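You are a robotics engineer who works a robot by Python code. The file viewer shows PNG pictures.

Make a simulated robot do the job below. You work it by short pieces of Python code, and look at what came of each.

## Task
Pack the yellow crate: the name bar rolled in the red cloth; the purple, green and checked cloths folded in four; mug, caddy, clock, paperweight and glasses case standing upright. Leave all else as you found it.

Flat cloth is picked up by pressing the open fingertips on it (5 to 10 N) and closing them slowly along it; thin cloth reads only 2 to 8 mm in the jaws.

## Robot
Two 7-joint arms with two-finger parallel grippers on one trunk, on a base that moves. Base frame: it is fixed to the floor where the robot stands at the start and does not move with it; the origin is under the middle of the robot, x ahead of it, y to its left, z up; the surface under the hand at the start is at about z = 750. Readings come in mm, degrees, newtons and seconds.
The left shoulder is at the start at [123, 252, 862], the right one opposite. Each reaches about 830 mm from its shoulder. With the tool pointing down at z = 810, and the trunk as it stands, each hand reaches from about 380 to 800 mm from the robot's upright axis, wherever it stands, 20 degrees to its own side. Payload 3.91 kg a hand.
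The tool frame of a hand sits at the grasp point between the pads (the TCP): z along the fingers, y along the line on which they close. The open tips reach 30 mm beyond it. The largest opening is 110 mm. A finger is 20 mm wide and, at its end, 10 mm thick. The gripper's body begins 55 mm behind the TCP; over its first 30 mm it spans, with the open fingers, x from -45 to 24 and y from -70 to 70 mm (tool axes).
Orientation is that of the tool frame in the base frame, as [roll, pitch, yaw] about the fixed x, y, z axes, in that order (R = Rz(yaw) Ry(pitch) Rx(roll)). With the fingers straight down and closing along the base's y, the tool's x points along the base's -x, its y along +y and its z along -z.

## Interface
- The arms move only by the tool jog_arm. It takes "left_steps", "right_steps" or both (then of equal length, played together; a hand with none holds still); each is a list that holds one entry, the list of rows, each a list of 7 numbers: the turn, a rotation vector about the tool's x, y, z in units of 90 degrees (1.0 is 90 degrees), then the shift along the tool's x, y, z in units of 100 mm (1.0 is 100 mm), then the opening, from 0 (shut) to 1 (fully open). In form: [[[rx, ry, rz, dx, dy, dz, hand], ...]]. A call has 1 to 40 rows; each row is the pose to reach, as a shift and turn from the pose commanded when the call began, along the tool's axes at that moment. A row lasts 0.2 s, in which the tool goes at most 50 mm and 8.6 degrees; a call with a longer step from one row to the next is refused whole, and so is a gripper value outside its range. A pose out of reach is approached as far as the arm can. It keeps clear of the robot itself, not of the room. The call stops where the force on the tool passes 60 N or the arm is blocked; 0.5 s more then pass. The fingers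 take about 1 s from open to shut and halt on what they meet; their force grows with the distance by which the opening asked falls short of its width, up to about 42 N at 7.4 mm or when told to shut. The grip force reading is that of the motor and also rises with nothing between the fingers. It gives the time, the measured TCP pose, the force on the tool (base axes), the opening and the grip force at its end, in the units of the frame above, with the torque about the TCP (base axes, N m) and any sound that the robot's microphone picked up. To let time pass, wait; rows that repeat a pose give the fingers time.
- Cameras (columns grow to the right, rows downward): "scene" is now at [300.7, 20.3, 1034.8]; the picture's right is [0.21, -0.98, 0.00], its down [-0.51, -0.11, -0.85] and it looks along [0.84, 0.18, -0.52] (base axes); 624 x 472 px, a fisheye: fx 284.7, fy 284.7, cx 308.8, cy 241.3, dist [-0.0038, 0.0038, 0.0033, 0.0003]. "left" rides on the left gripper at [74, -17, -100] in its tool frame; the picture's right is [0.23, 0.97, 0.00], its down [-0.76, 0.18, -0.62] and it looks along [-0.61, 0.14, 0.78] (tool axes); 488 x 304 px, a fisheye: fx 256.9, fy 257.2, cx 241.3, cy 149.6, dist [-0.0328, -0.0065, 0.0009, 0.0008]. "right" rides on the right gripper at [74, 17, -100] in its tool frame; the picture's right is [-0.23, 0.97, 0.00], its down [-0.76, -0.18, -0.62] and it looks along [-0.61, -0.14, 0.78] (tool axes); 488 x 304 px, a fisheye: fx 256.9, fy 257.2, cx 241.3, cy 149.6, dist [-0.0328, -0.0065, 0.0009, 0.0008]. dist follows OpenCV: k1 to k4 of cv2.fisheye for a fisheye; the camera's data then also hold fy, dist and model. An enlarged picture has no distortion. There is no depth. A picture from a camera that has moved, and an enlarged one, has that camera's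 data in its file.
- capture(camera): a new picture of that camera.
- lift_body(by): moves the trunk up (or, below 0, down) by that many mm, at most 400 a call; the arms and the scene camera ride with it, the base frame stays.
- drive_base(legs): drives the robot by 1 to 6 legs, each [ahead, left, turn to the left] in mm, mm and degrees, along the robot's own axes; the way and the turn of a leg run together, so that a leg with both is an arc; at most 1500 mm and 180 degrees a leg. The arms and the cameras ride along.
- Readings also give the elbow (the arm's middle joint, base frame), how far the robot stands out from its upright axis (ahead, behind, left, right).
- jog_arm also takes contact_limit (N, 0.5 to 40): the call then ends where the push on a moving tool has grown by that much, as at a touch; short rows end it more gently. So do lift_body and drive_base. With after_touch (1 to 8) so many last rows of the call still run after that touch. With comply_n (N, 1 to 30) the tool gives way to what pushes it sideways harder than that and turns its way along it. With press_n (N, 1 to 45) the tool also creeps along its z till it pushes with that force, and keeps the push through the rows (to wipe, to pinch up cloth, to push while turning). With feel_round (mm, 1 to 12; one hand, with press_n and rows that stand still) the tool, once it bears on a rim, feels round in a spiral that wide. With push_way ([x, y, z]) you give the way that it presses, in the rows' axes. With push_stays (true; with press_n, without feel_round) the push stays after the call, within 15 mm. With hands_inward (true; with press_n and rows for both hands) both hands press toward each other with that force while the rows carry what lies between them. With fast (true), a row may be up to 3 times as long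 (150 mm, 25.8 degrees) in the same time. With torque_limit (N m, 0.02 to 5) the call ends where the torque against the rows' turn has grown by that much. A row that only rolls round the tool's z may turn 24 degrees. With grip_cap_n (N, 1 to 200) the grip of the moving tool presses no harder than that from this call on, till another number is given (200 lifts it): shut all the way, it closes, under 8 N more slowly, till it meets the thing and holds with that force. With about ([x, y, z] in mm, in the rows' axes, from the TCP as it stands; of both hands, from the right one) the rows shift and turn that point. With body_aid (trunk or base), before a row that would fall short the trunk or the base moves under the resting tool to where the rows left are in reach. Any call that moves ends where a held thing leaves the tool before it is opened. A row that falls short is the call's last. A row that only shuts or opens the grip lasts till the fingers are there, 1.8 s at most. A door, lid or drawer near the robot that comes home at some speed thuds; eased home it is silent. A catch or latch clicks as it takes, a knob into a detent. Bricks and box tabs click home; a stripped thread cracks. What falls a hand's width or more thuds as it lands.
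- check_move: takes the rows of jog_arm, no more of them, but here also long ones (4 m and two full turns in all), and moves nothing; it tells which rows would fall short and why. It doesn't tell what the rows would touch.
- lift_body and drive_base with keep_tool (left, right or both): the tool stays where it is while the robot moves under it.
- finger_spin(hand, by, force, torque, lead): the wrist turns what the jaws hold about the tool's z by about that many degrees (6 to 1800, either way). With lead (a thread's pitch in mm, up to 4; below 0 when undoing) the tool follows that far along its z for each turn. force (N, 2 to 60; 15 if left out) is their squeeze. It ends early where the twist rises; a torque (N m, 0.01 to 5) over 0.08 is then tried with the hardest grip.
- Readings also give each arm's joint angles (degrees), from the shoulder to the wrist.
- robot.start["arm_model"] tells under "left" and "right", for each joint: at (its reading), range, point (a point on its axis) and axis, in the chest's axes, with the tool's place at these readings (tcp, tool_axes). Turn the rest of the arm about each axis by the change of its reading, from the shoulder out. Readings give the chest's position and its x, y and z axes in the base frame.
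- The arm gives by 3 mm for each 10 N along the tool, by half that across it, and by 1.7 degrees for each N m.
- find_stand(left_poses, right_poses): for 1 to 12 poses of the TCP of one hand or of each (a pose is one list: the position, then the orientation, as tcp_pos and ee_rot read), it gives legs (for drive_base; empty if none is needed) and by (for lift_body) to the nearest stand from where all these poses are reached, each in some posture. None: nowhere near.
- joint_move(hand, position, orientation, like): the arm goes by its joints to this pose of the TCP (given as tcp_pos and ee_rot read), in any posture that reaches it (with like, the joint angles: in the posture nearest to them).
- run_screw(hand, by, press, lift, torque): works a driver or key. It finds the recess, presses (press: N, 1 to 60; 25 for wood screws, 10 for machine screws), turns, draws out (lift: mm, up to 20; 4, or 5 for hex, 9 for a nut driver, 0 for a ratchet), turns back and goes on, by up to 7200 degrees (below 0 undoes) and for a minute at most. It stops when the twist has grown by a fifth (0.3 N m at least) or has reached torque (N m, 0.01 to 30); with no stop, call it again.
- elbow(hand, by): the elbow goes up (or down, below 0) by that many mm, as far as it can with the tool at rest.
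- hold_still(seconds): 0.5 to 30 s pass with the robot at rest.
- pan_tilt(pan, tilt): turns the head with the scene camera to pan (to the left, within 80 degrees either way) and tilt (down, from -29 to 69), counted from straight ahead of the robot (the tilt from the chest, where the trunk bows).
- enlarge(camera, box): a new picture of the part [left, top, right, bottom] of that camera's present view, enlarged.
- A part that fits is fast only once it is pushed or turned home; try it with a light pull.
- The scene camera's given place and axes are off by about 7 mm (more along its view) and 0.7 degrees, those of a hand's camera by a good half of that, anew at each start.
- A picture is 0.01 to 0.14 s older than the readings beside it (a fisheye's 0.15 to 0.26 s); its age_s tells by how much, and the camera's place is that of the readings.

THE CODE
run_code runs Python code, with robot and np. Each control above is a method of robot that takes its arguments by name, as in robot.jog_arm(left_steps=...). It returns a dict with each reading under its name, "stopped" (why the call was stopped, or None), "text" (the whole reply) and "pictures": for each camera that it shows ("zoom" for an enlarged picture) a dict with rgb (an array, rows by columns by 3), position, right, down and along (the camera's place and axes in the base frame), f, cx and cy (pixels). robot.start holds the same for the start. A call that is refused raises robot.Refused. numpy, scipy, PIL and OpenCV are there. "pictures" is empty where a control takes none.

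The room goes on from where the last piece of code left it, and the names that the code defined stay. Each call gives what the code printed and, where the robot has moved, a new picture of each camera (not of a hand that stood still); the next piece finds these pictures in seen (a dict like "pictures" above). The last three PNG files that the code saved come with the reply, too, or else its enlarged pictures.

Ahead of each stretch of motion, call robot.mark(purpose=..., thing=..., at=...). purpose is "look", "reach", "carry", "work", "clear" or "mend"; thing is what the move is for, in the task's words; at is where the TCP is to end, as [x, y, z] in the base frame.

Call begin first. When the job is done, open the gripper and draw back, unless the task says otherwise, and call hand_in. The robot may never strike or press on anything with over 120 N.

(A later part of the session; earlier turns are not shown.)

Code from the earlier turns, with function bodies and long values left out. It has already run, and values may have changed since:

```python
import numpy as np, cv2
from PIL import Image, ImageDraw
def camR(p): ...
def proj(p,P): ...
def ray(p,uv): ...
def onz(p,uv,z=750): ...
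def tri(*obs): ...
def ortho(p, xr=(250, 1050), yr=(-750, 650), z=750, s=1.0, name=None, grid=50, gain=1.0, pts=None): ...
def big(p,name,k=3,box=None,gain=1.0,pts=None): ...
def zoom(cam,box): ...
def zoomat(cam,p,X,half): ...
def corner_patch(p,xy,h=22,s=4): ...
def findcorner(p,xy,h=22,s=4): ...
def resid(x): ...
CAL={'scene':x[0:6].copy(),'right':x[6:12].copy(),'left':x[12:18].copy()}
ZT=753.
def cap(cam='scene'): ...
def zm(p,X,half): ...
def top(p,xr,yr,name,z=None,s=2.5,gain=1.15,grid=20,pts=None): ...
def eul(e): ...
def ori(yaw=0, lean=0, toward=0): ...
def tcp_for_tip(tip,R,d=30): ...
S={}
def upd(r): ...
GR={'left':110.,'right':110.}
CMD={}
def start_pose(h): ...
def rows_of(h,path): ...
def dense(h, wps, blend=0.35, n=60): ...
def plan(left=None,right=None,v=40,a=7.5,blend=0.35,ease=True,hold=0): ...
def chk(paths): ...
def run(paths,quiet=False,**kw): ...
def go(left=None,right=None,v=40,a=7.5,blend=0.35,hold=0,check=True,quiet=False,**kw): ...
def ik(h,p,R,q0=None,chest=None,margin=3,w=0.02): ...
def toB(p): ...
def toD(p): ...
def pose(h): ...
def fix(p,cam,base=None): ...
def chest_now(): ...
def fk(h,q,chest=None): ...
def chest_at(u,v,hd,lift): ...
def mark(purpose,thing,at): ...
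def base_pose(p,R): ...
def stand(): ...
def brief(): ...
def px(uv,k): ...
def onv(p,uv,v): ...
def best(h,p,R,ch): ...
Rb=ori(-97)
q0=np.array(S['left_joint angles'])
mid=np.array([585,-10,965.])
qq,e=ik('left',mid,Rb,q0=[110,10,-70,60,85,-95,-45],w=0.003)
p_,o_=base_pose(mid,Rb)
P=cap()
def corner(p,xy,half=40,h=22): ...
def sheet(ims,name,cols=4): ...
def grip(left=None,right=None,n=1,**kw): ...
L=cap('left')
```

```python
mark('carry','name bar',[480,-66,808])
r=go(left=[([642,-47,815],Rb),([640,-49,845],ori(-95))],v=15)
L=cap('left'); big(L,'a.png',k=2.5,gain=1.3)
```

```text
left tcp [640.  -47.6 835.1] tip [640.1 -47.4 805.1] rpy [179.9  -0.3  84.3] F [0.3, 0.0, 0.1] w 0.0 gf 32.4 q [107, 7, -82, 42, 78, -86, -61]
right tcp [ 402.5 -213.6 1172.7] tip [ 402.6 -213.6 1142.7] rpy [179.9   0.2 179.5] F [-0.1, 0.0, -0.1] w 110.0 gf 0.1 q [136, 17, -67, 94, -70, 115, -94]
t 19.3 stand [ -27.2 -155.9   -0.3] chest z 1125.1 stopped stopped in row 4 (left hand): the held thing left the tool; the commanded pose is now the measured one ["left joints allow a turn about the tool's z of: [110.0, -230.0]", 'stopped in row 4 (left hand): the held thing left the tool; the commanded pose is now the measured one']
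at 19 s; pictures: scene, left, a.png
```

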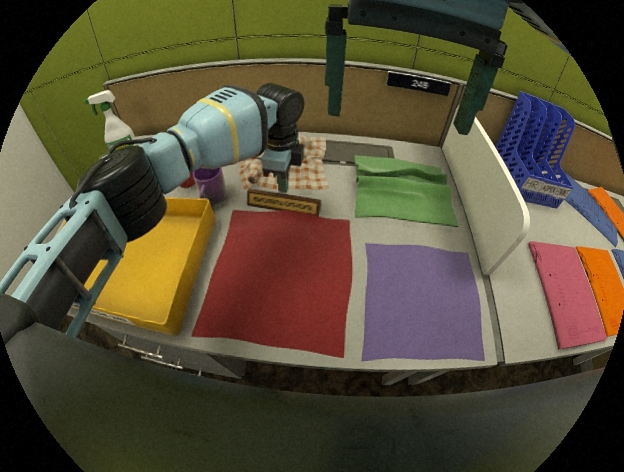

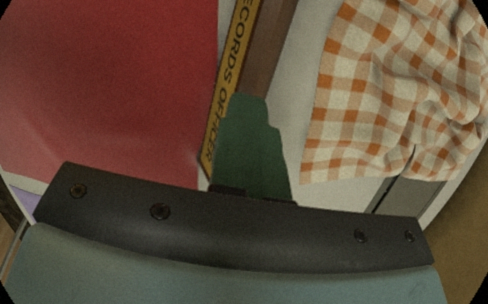

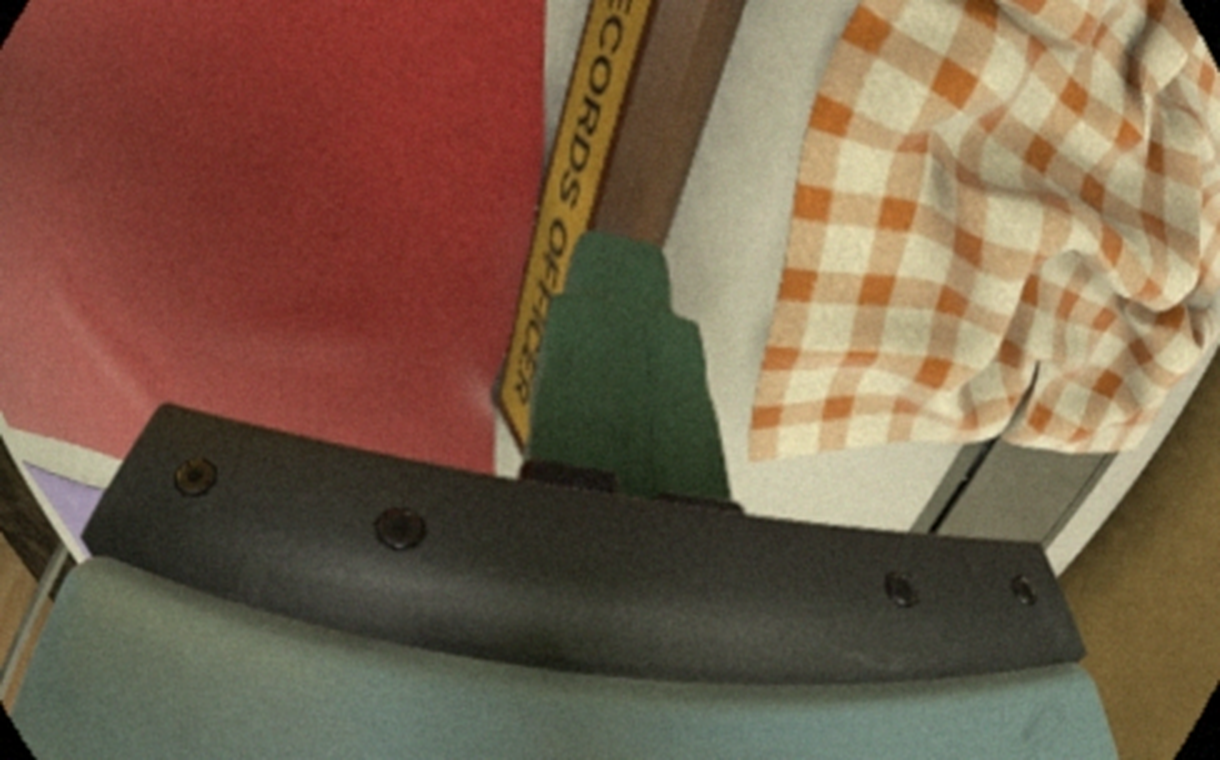

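```python
P=cap(); top(P,(570,730),(-180,90),'a.png',s=4,grid=10)
ortho(L,xr=(570,730),yr=(-180,90),z=ZT,s=4,grid=10,name='b.png',gain=1.3)
```

```text
at 19 s; pictures: a.png, b.png
```

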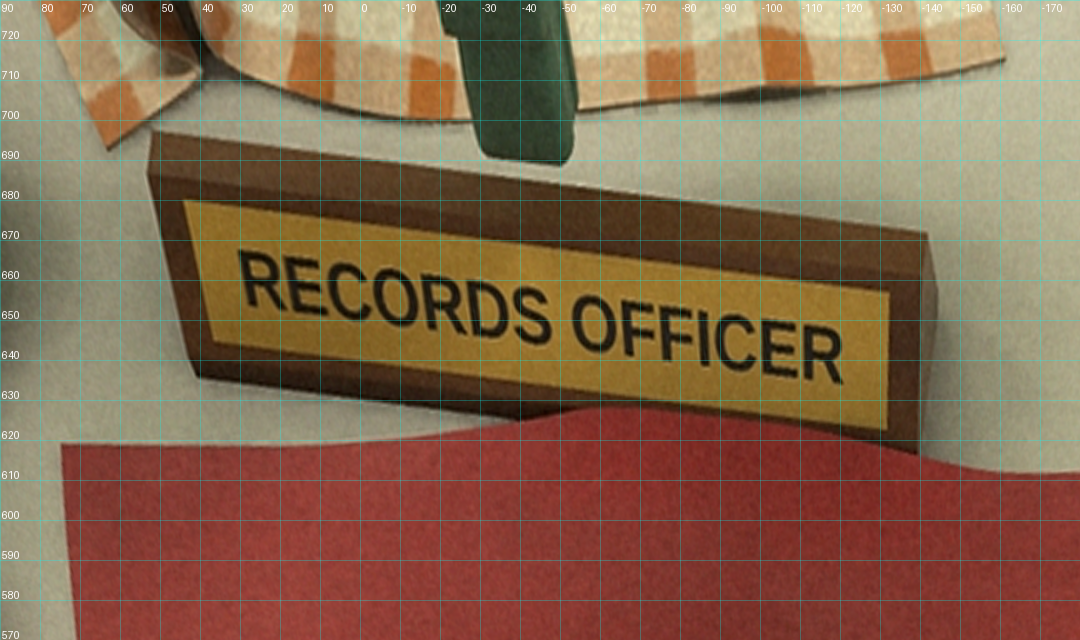

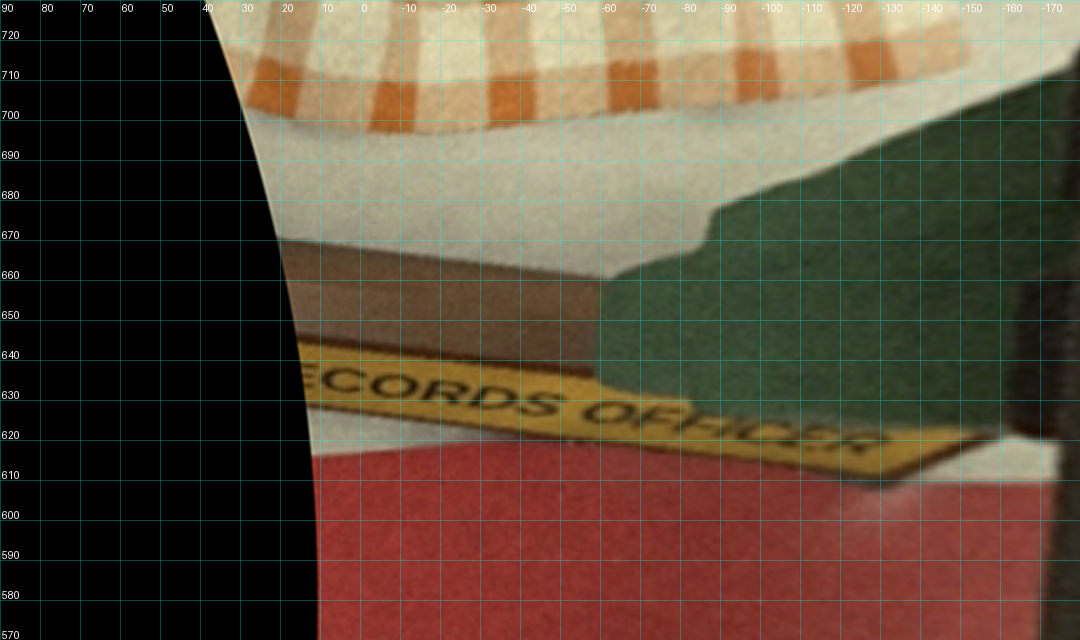

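```python
mark('mend','name bar',[657,-42,784])
r=go(left=[([643,-42,834],Rb,47),([645,-42,815],Rb,47),([651,-42,801],Rb,47),([657.5,-42.5,797],Rb,47)],v=15,blend=0.25)
r=go(left=[([657.5,-42.5,776],Rb,47)],v=3,contact_limit=3)
L=cap('left'); big(L,'a.png',k=2.5,gain=1.3)
```

```text
left tcp [657.2 -42.7 797.2] tip [657.1 -42.6 767.2] rpy [-179.9   -0.1   82.8] F [-0.1, -0.1, -0.3] w 47.2 gf 0.1 q [106, -5, -82, 16, 77, -80, -77]
right tcp [ 402.4 -213.3 1172.9] tip [ 402.5 -213.3 1142.9] rpy [179.9   0.2 179.5] F [-0.1, 0.0, -0.1] w 110.0 gf 0.1 q [136, 17, -67, 94, -70, 115, -94]
t 21.0 stand [ -27.2 -155.9   -0.3] chest z 1125.1 stopped None ["left joints allow a turn about the tool's z of: [90.0, -250.0]"]
Traceback (most recent call last):
  File "code23", line 4, in <module>
    r=go(left=[([657.5,-42.5,776],Rb,47)],v=3,contact_limit=3)
RuntimeError: left hand would fall short: row 6, 7, 8, 9 (row 6: the arm is stretched; short by 3.0 mm and 0.0 degrees; the last pose is in reach with the trunk moved by -50.0 mm; with body_aid the robot looks for a place from which the rows are in reach)
at 21 s; pictures: scene, left
```

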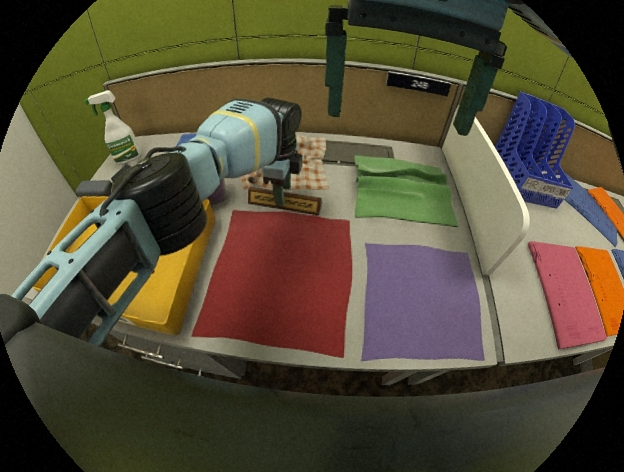

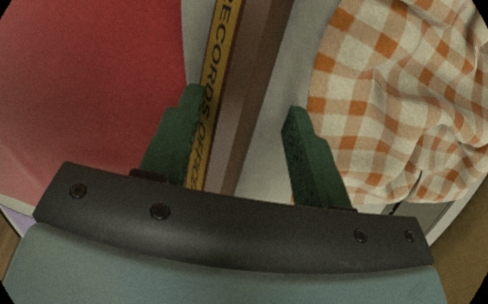

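```python
r=upd(robot.lift_body(by=-30,keep_tool='left')); CMD.clear(); brief()
r=go(left=[([657.5,-42.5,776],Rb,47)],v=3,contact_limit=3)
L=cap('left'); big(L,'a.png',k=2.5,gain=1.3)
```

```text
left tcp [657.4 -42.7 797.2] tip [657.4 -42.6 767.2] rpy [180.   -0.2  82.8] F [0.1, 0.1, 0.5] w 47.2 gf 0.0 q [109, 3, -82, 32, 77, -84, -68]
right tcp [ 402.3 -213.7 1143. ] tip [ 402.4 -213.6 1113. ] rpy [179.8   0.3 179.5] F [-0.1, -0.2, 0.1] w 110.0 gf 0.0 q [138, 17, -67, 96, -70, 115, -93]
t 22.2 stand [ -27.2 -155.9   -0.3] chest z 1096.3 stopped None []
left tcp [657.4 -42.4 788.6] tip [657.4 -42.2 758.6] rpy [180.   -0.2  83.3] F [0.1, 0.2, -0.1] w 47.2 gf 0.1 q [109, 2, -82, 30, 77, -84, -69]
right tcp [ 402.5 -213.7 1142.6] tip [ 402.6 -213.7 1112.6] rpy [179.9   0.2 179.5] F [-0.1, 0.0, 0.1] w 110.0 gf 0.0 q [138, 17, -67, 96, -70, 115, -93]
t 23.9 stand [ -27.2 -155.9   -0.3] chest z 1096.3 stopped stopped in row 6 (left hand): the force on the tool changed by as much as was asked; the commanded pose now lies on the row's line, as far along as the tool got ["left joints allow a turn about the tool's z of: [100.0, -240.0]", "stopped in row 6 (left hand): the force on the tool changed by as much as was asked; the commanded pose now lies on the row's line, as far along as the tool got"]
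at 24 s; pictures: scene, right, left, a.png
```

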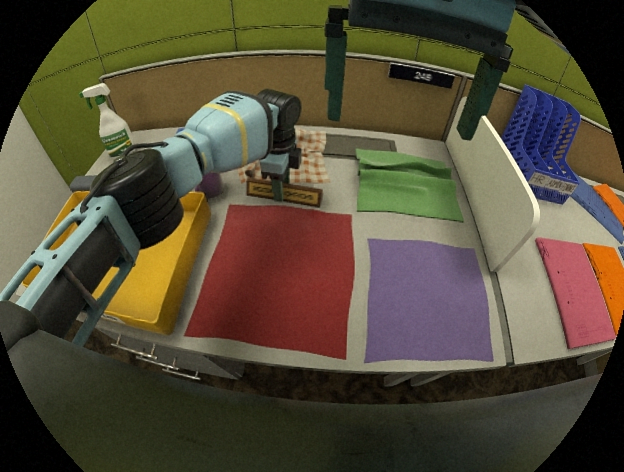

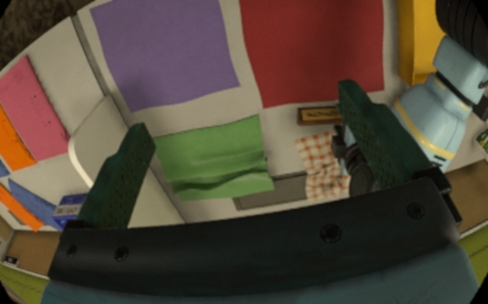

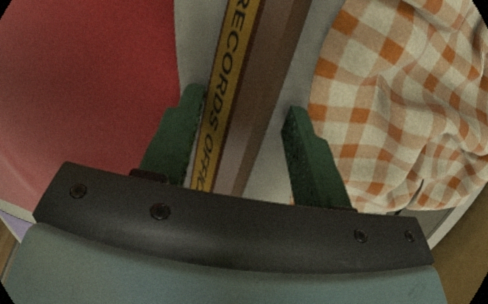

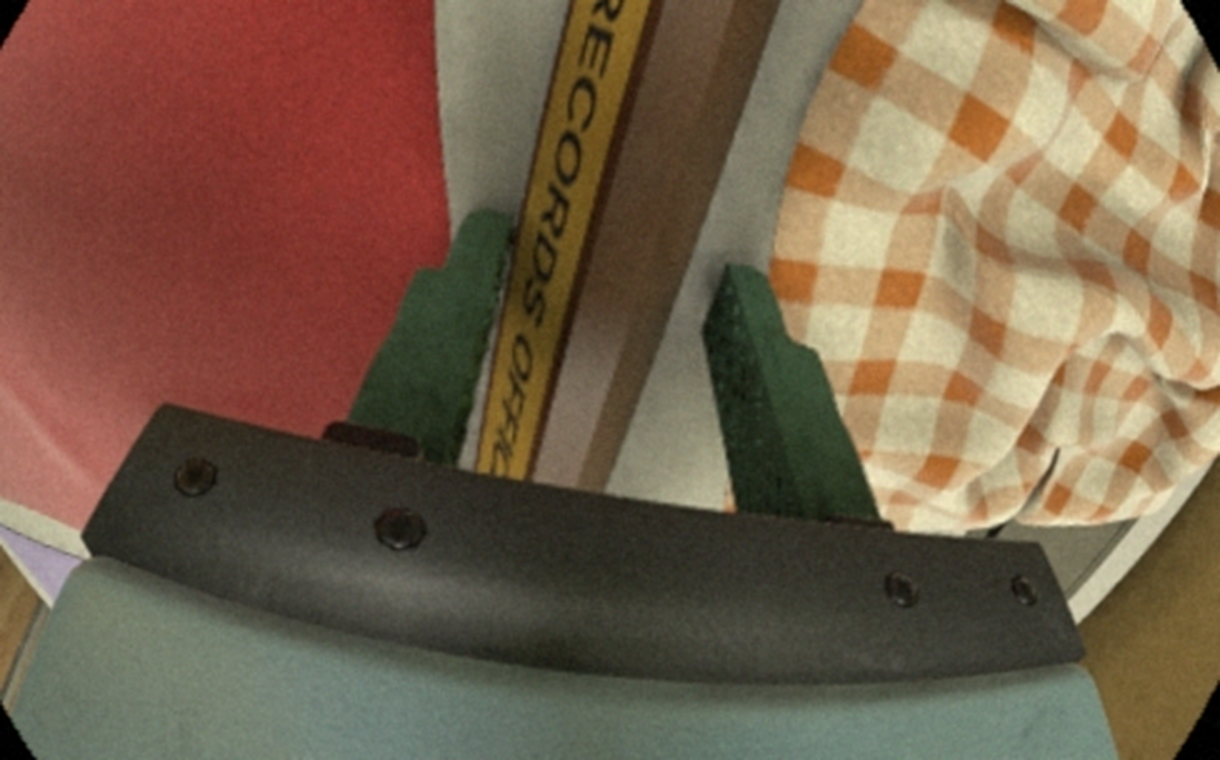

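```python
p,R=pose('left')
r=run({'left':[(p,R,47)]*4},press_n=3)
```

```text
left tcp [657.4 -42.4 784.4] tip [657.4 -42.2 754.4] rpy [180.   -0.2  83.3] F [0.1, 0.1, 0.1] w 47.2 gf 0.1 q [108, 2, -82, 30, 77, -83, -69]
right tcp [ 402.5 -213.7 1142.6] tip [ 402.6 -213.7 1112.6] rpy [179.9   0.2 179.5] F [-0.1, 0.0, 0.1] w 110.0 gf 0.1 q [138, 17, -67, 96, -70, 115, -93]
t 25.0 stand [ -27.2 -155.9   -0.3] chest z 1096.3 stopped None ["left joints allow a turn about the tool's z of: [100.0, -240.0]"]
at 25 s; pictures: scene, left
```

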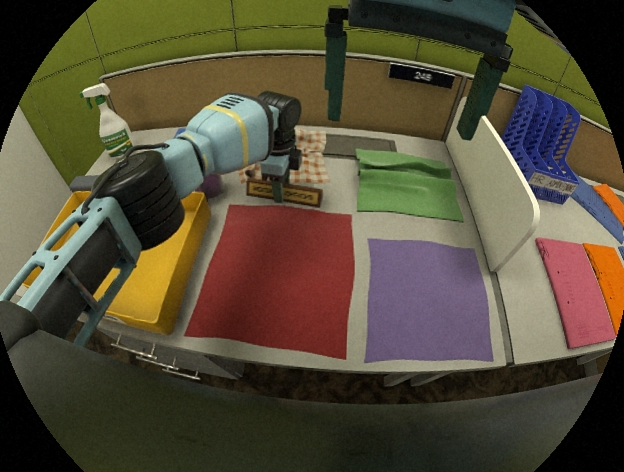

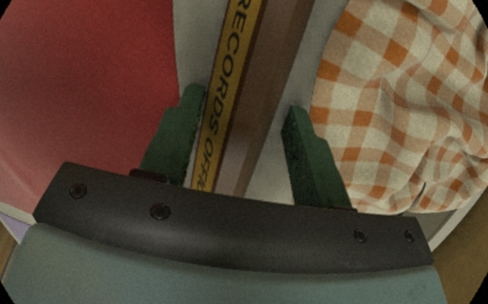

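```python
p,R=pose('left')
r=run({'left':[(p,R,47)]*4+[(p,R,0)]},press_n=3,grip_cap_n=20)
L=cap('left'); big(L,'a.png',k=2.5,gain=1.3)
```

```text
left tcp [657.5 -41.8 781. ] tip [657.5 -42.  751. ] rpy [179.9   0.2  83.3] F [0.4, 0.8, 2.4] w 40.6 gf 20.2 q [108, 2, -81, 30, 77, -83, -69]
right tcp [ 402.3 -213.7 1142.5] tip [ 402.4 -213.7 1112.5] rpy [179.9   0.2 179.5] F [-0.1, -0.1, 0.1] w 110.0 gf 0.0 q [138, 17, -67, 96, -70, 115, -93]
t 26.7 stand [ -27.2 -155.9   -0.3] chest z 1096.3 stopped None ["left joints allow a turn about the tool's z of: [100.0, -240.0]"]
at 27 s; pictures: scene, left, a.png
```

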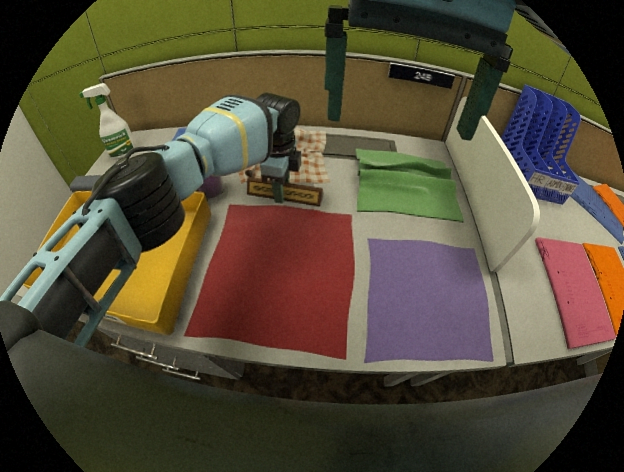

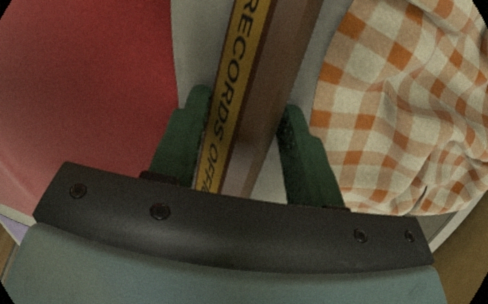

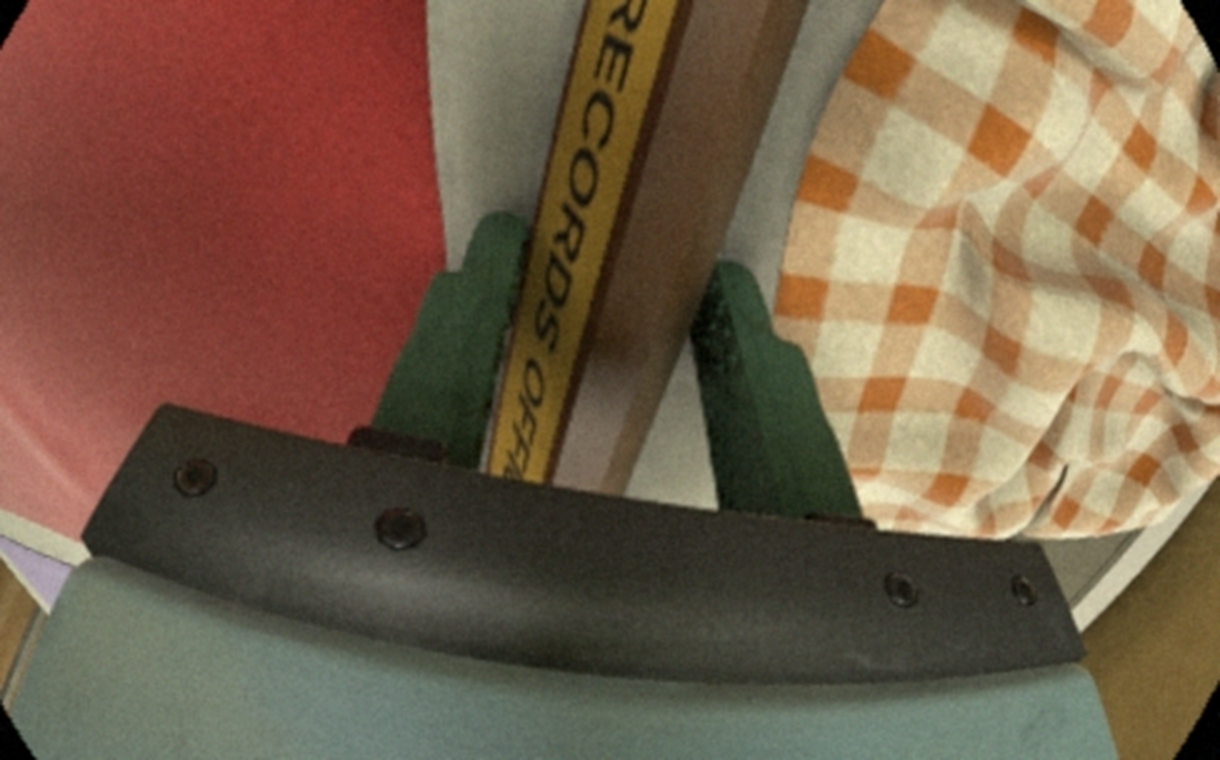

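```python
mark('carry','name bar',[483,-65,783])
Y90=ori(-90)
r=go(left=[([655,-42,800],Rb),([610,-48,815],ori(-95)),([510,-63,810],ori(-90.5)),([483,-65,792],Y90)],v=25,blend=0.4)
P=cap(); top(P,(400,680),(-260,120),'a.png',s=3)
```

```text
left tcp [483.6 -63.7 791.3] tip [483.5 -63.6 761.3] rpy [-179.7   -0.2   90. ] F [-0.1, 0.4, -1.4] w 40.2 gf 19.9 q [101, 26, -82, 95, 73, -91, -22]
right tcp [ 402.6 -213.6 1142.5] tip [ 402.7 -213.5 1112.5] rpy [179.9   0.2 179.5] F [-0.1, 0.0, 0.1] w 110.0 gf 0.1 q [138, 17, -67, 96, -70, 115, -93]
t 29.9 stand [ -27.2 -155.9   -0.3] chest z 1096.5 stopped None ["left joints allow a turn about the tool's z of: [150.0, -210.0]"]
at 30 s; pictures: scene, left, a.png
```

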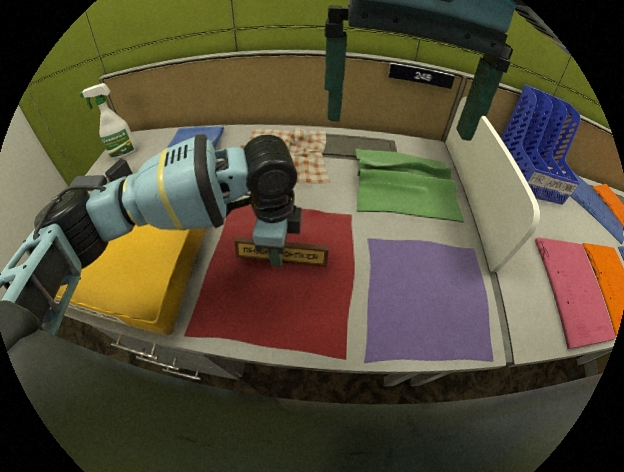

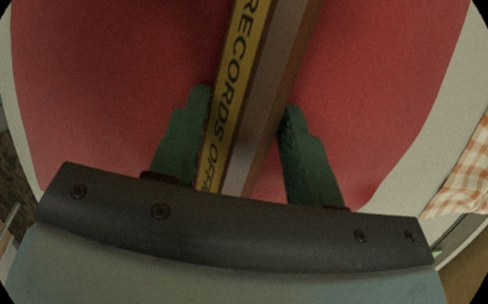

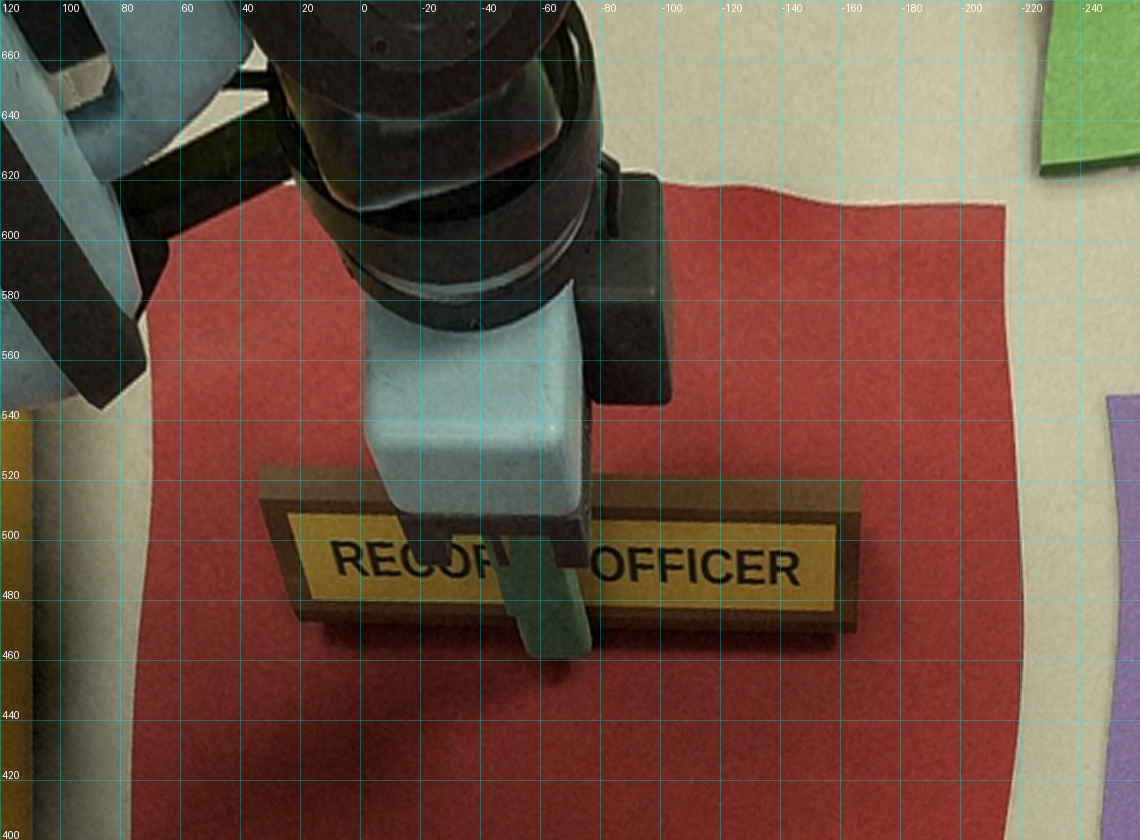

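```python
r=go(left=[([483,-65,779],Y90)],v=5,contact_limit=3,quiet=True); print(pose('left')[0],S['left_ft_force'],S['stopped'])
p,R=pose('left')
mark('clear','name bar',[483,-65,840])
r=run({'left':[(p+[0,0,0.8],Y90,48),(p+[0,0,1.5],Y90,52)]},quiet=True)
mark('reach','red cloth',[590,44,800])
r=go(left=[([483,-62,835],Y90,52),([540,5,850],Y90,40),([590,44,810],Y90,32)],
     right=[([450,-215,1060],ori(-30),80),([560,-195,900],ori(-80),45),([590,-180,810],Y90,32)],v=45,blend=0.45)
L=cap('left'); Rr=cap('right'); P=cap()
top(P,(420,720),(-260,120),'a.png',s=3)
I1=ortho(L,xr=(540,660),yr=(-20,110),z=752,s=4,grid=10,gain=1.3); I2=ortho(Rr,xr=(540,660),yr=(-260,-130),z=752,s=4,grid=10,gain=1.3); sheet([I1,I2],'b.png')
```

```text
[483.2 -63.7 781.9] [-0.2, 0.2, 0.3] stopped in row 4 (left hand): the force on the tool changed by as much as was asked; the commanded pose now lies on the row's line, as far along as the tool got
left tcp [590.3  44.3 810. ] tip [590.3  44.1 780. ] rpy [179.9   0.3  90. ] F [-0.1, 0.2, 0.0] w 33.1 gf 0.2 q [104, 29, -77, 73, 75, -90, -48]
right tcp [ 590.2 -179.5  810. ] tip [ 590.2 -179.6  780. ] rpy [-179.9    0.1   89.9] F [-0.2, -0.1, 0.2] w 30.8 gf 0.1 q [116, 3, -99, 54, -89, 80, -38]
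t 35.4 stand [ -27.2 -155.9   -0.3] chest z 1097.0 stopped None ["left joints allow a turn about the tool's z of: [120.0, -240.0]", "right joints allow a turn about the tool's z of: [210.0, -130.0]"]
at 35 s; pictures: scene, right, left, a.png, b.png
```

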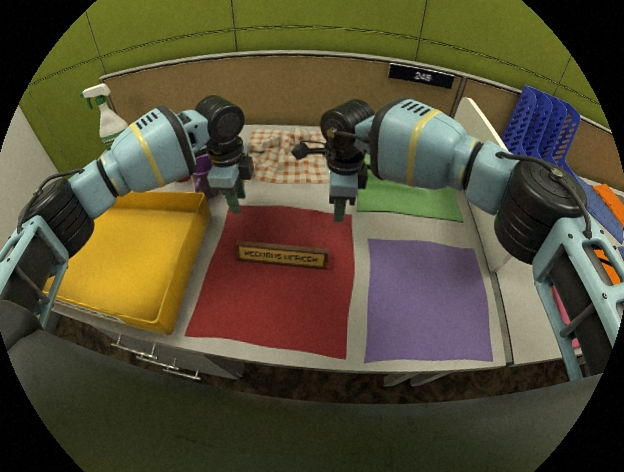

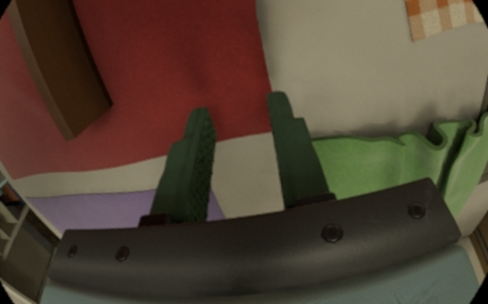

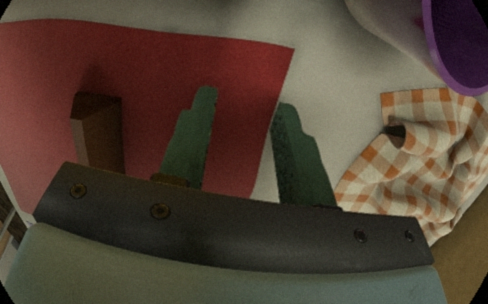

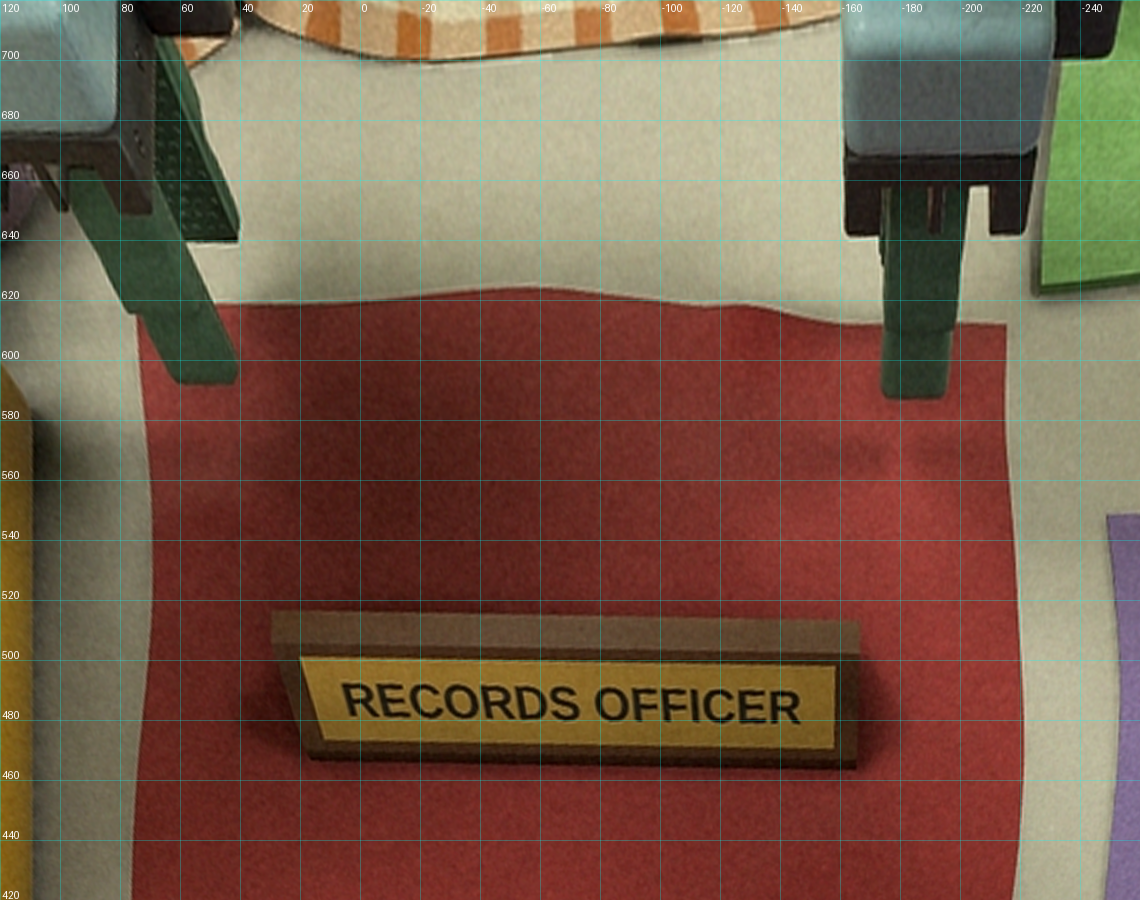

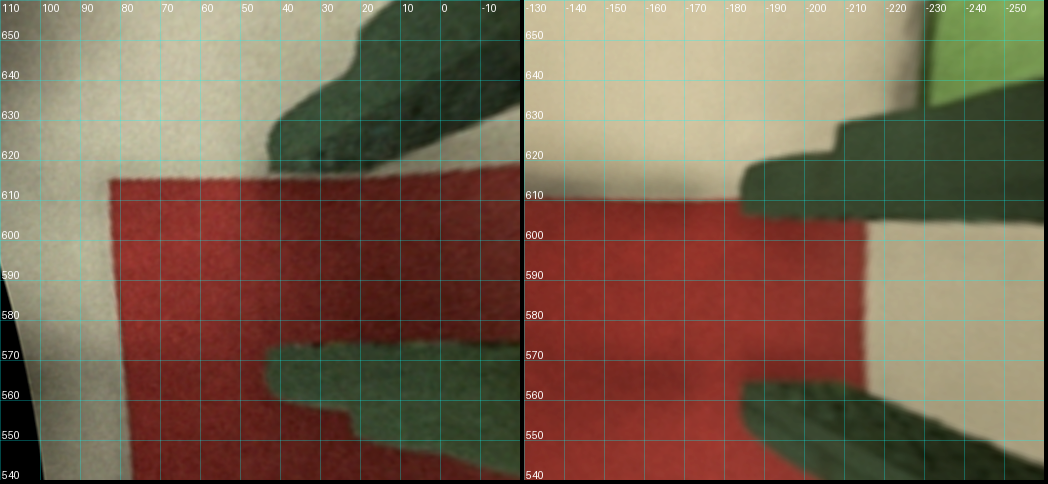

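```python
# hand-camera offsets seen at the fingertips
CAL['left'][:3]+=camR(L)@np.array([-1.5,-3,0]); CAL['right'][:3]+=camR(Rr)@np.array([0.9,0.3,0])
print(S['right_elbow'],toD(S['right_elbow']))
def pinch(shift,force=6,nstill=4,steps=8,cap_n=200,**kw):
    P={}
    for h,d in shift.items():
        p,R=start_pose(h); w=GR[h]; d=np.array(d,float)
        P[h]=[(p,R,w)]*nstill+[(p+d*(i+1)/steps,R,w*(1-(i+1)/steps)) for i in range(steps)]+[(p+d,R,0)]*2
    return run(P,press_n=force,grip_cap_n=cap_n,**kw)
r=go(left=[([589,44,785],Y90,32)],right=[([586,-179,785],Y90,32)],v=18,quiet=True)
mark('work','red cloth',[575,44,781])
r=pinch({'left':[-14,0,0],'right':[-14,0,0]})
L=cap('left'); Rr=cap('right'); P=cap()
def hz(p,name=None,half=70,k=1.6,gain=1.4):
    h=p['cam']; t,R=pose(h); z=zm(p,t+R.apply([0,0,25]),half); return big(z,name,k=k,gain=gain)
sheet([hz(L),hz(Rr)],'a.png'); top(P,(420,720),(-260,120),'b.png',s=3)
```

```text
[332.0, -438.8, 1052.8] [ 379.5 -398.4 1052.8]
left tcp [576.6  43.1 782. ] tip [576.8  42.8 752. ] rpy [179.7   0.4  89.8] F [1.1, -0.3, 6.3] w 2.0 gf 19.5 q [101, 30, -78, 76, 73, -87, -47]
right tcp [ 572.8 -178.2  786.8] tip [ 572.8 -178.1  756.8] rpy [-180.    -0.3   90. ] F [0.9, 0.5, 5.7] w 2.0 gf 25.0 q [114, 5, -100, 60, -90, 78, -34]
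t 39.3 stand [ -27.2 -155.9   -0.3] chest z 1097.3 stopped None ["left joints allow a turn about the tool's z of: [120.0, -240.0]", "right joints allow a turn about the tool's z of: [200.0, -130.0]"]
at 39 s; pictures: scene, right, left, a.png, b.png
```

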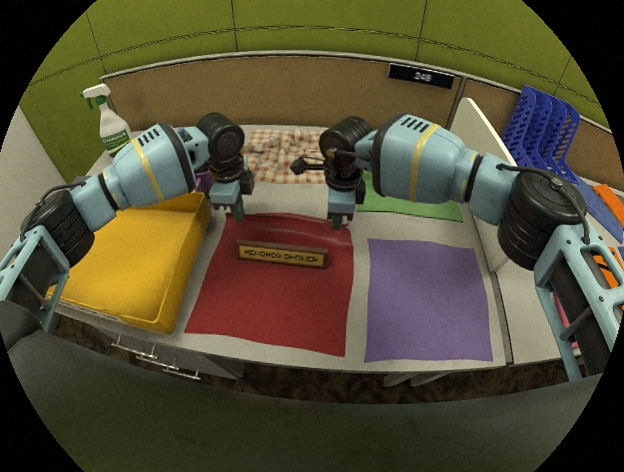

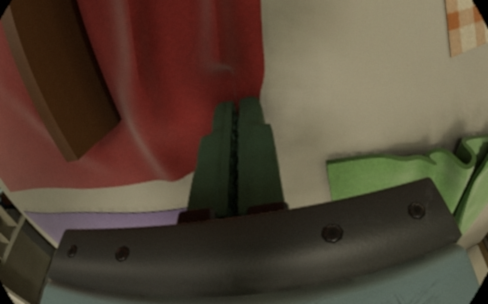

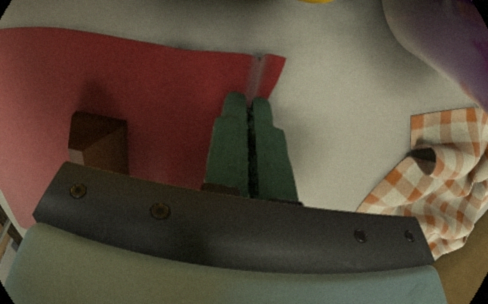

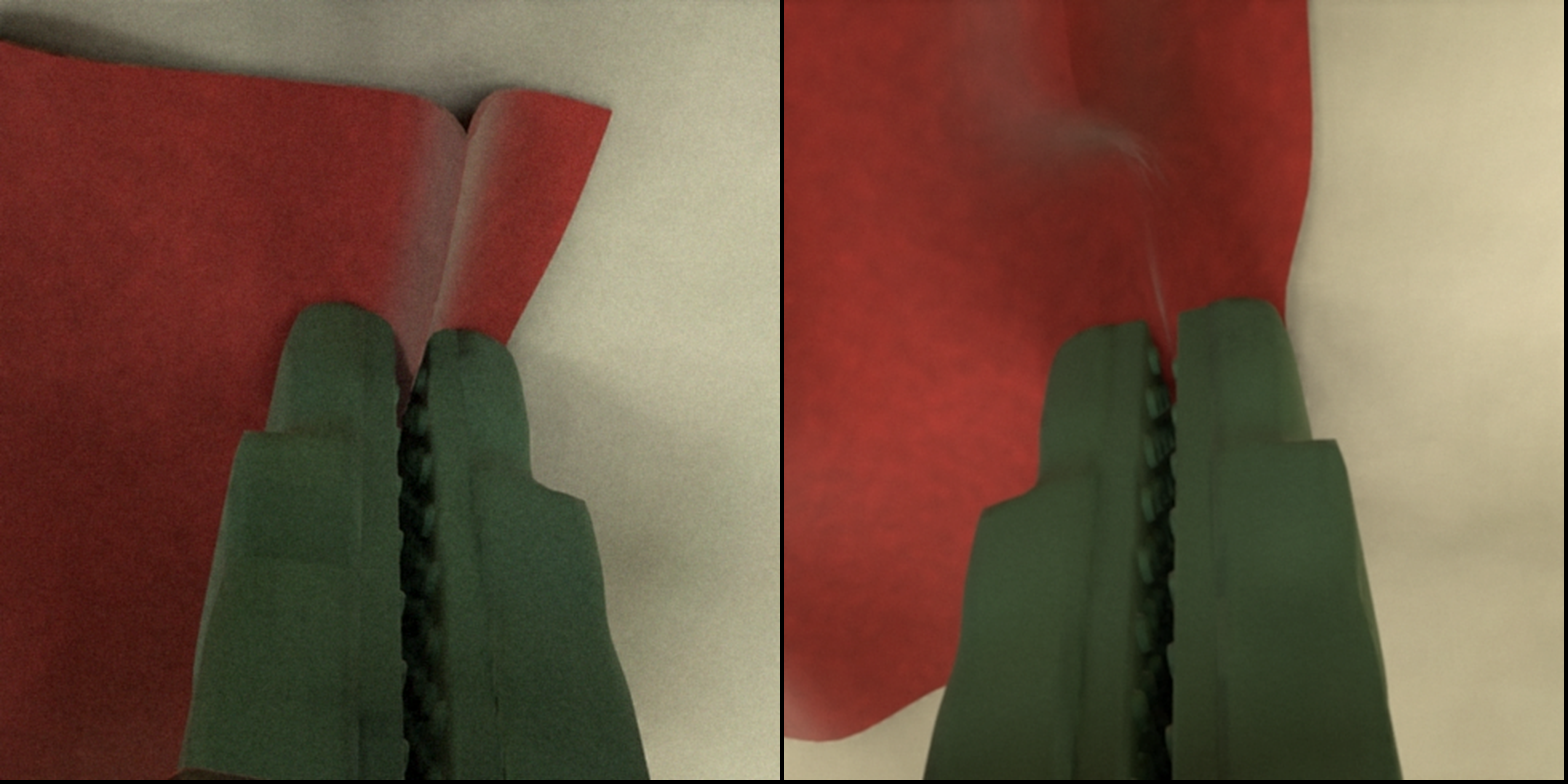

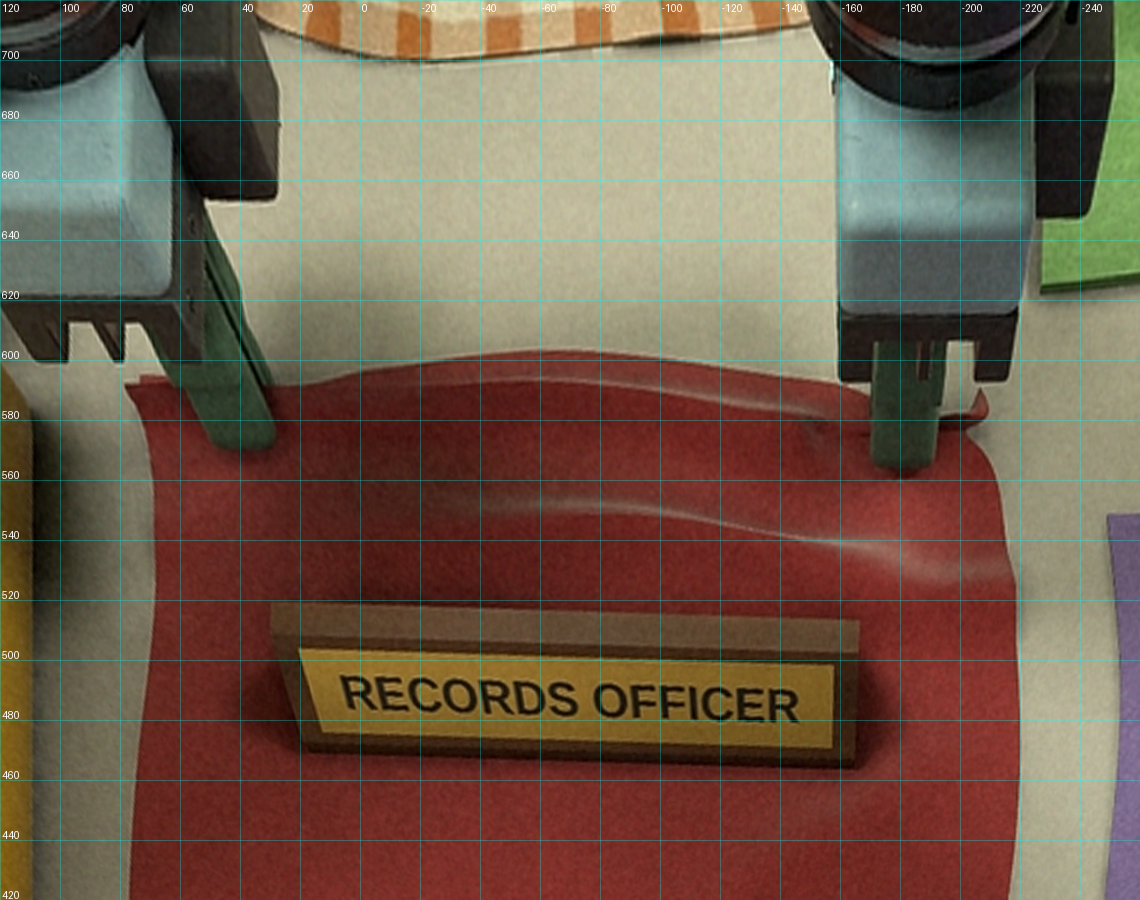

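```python
ZH={'left':751.,'right':755.5}
def W(h,u,v,hgt,lean=0,toward=0,yaw=-90,w=None):
    R=ori(yaw,lean,toward); return (tcp_for_tip([u,v,ZH[h]+hgt],R),R,w)
arc=[(567,25,3),(546,51,9),(512,66,17),(482,61,24),(463,45,30),(456,29,33)]
mark('work','red cloth',[440,43,805])
r=go(left=[W('left',u+1,43,h_,l,180) for u,h_,l in arc],right=[W('right',u-2,-179,h_,l,180) for u,h_,l in arc],v=18,a=5)
L=cap('left'); Rr=cap('right'); P=cap()
sheet([hz(L,half=120),hz(Rr,half=120)],'a.png'); top(P,(360,660),(-260,120),'b.png',s=3)
```

```text
left tcp [439.4  42.4 802.6] tip [455.7  42.5 777.4] rpy [147.1  -0.2  90.1] F [0.4, 0.1, 1.5] w 2.0 gf 19.1 q [91, 52, -83, 132, 33, -83, -10]
right tcp [ 436.4 -179.4  806.9] tip [ 452.7 -179.4  781.7] rpy [147.2   0.1  90.1] F [0.3, 0.7, -0.1] w 2.0 gf 24.9 q [120, 14, -112, 117, -133, 81, 23]
t 42.3 stand [ -27.2 -155.9   -0.3] chest z 1097.1 stopped None ["left joints allow a turn about the tool's z of: [200.0, -260.0]", "right joints allow a turn about the tool's z of: [190.0, -160.0]"]
at 42 s; pictures: scene, right, left, a.png, b.png
```

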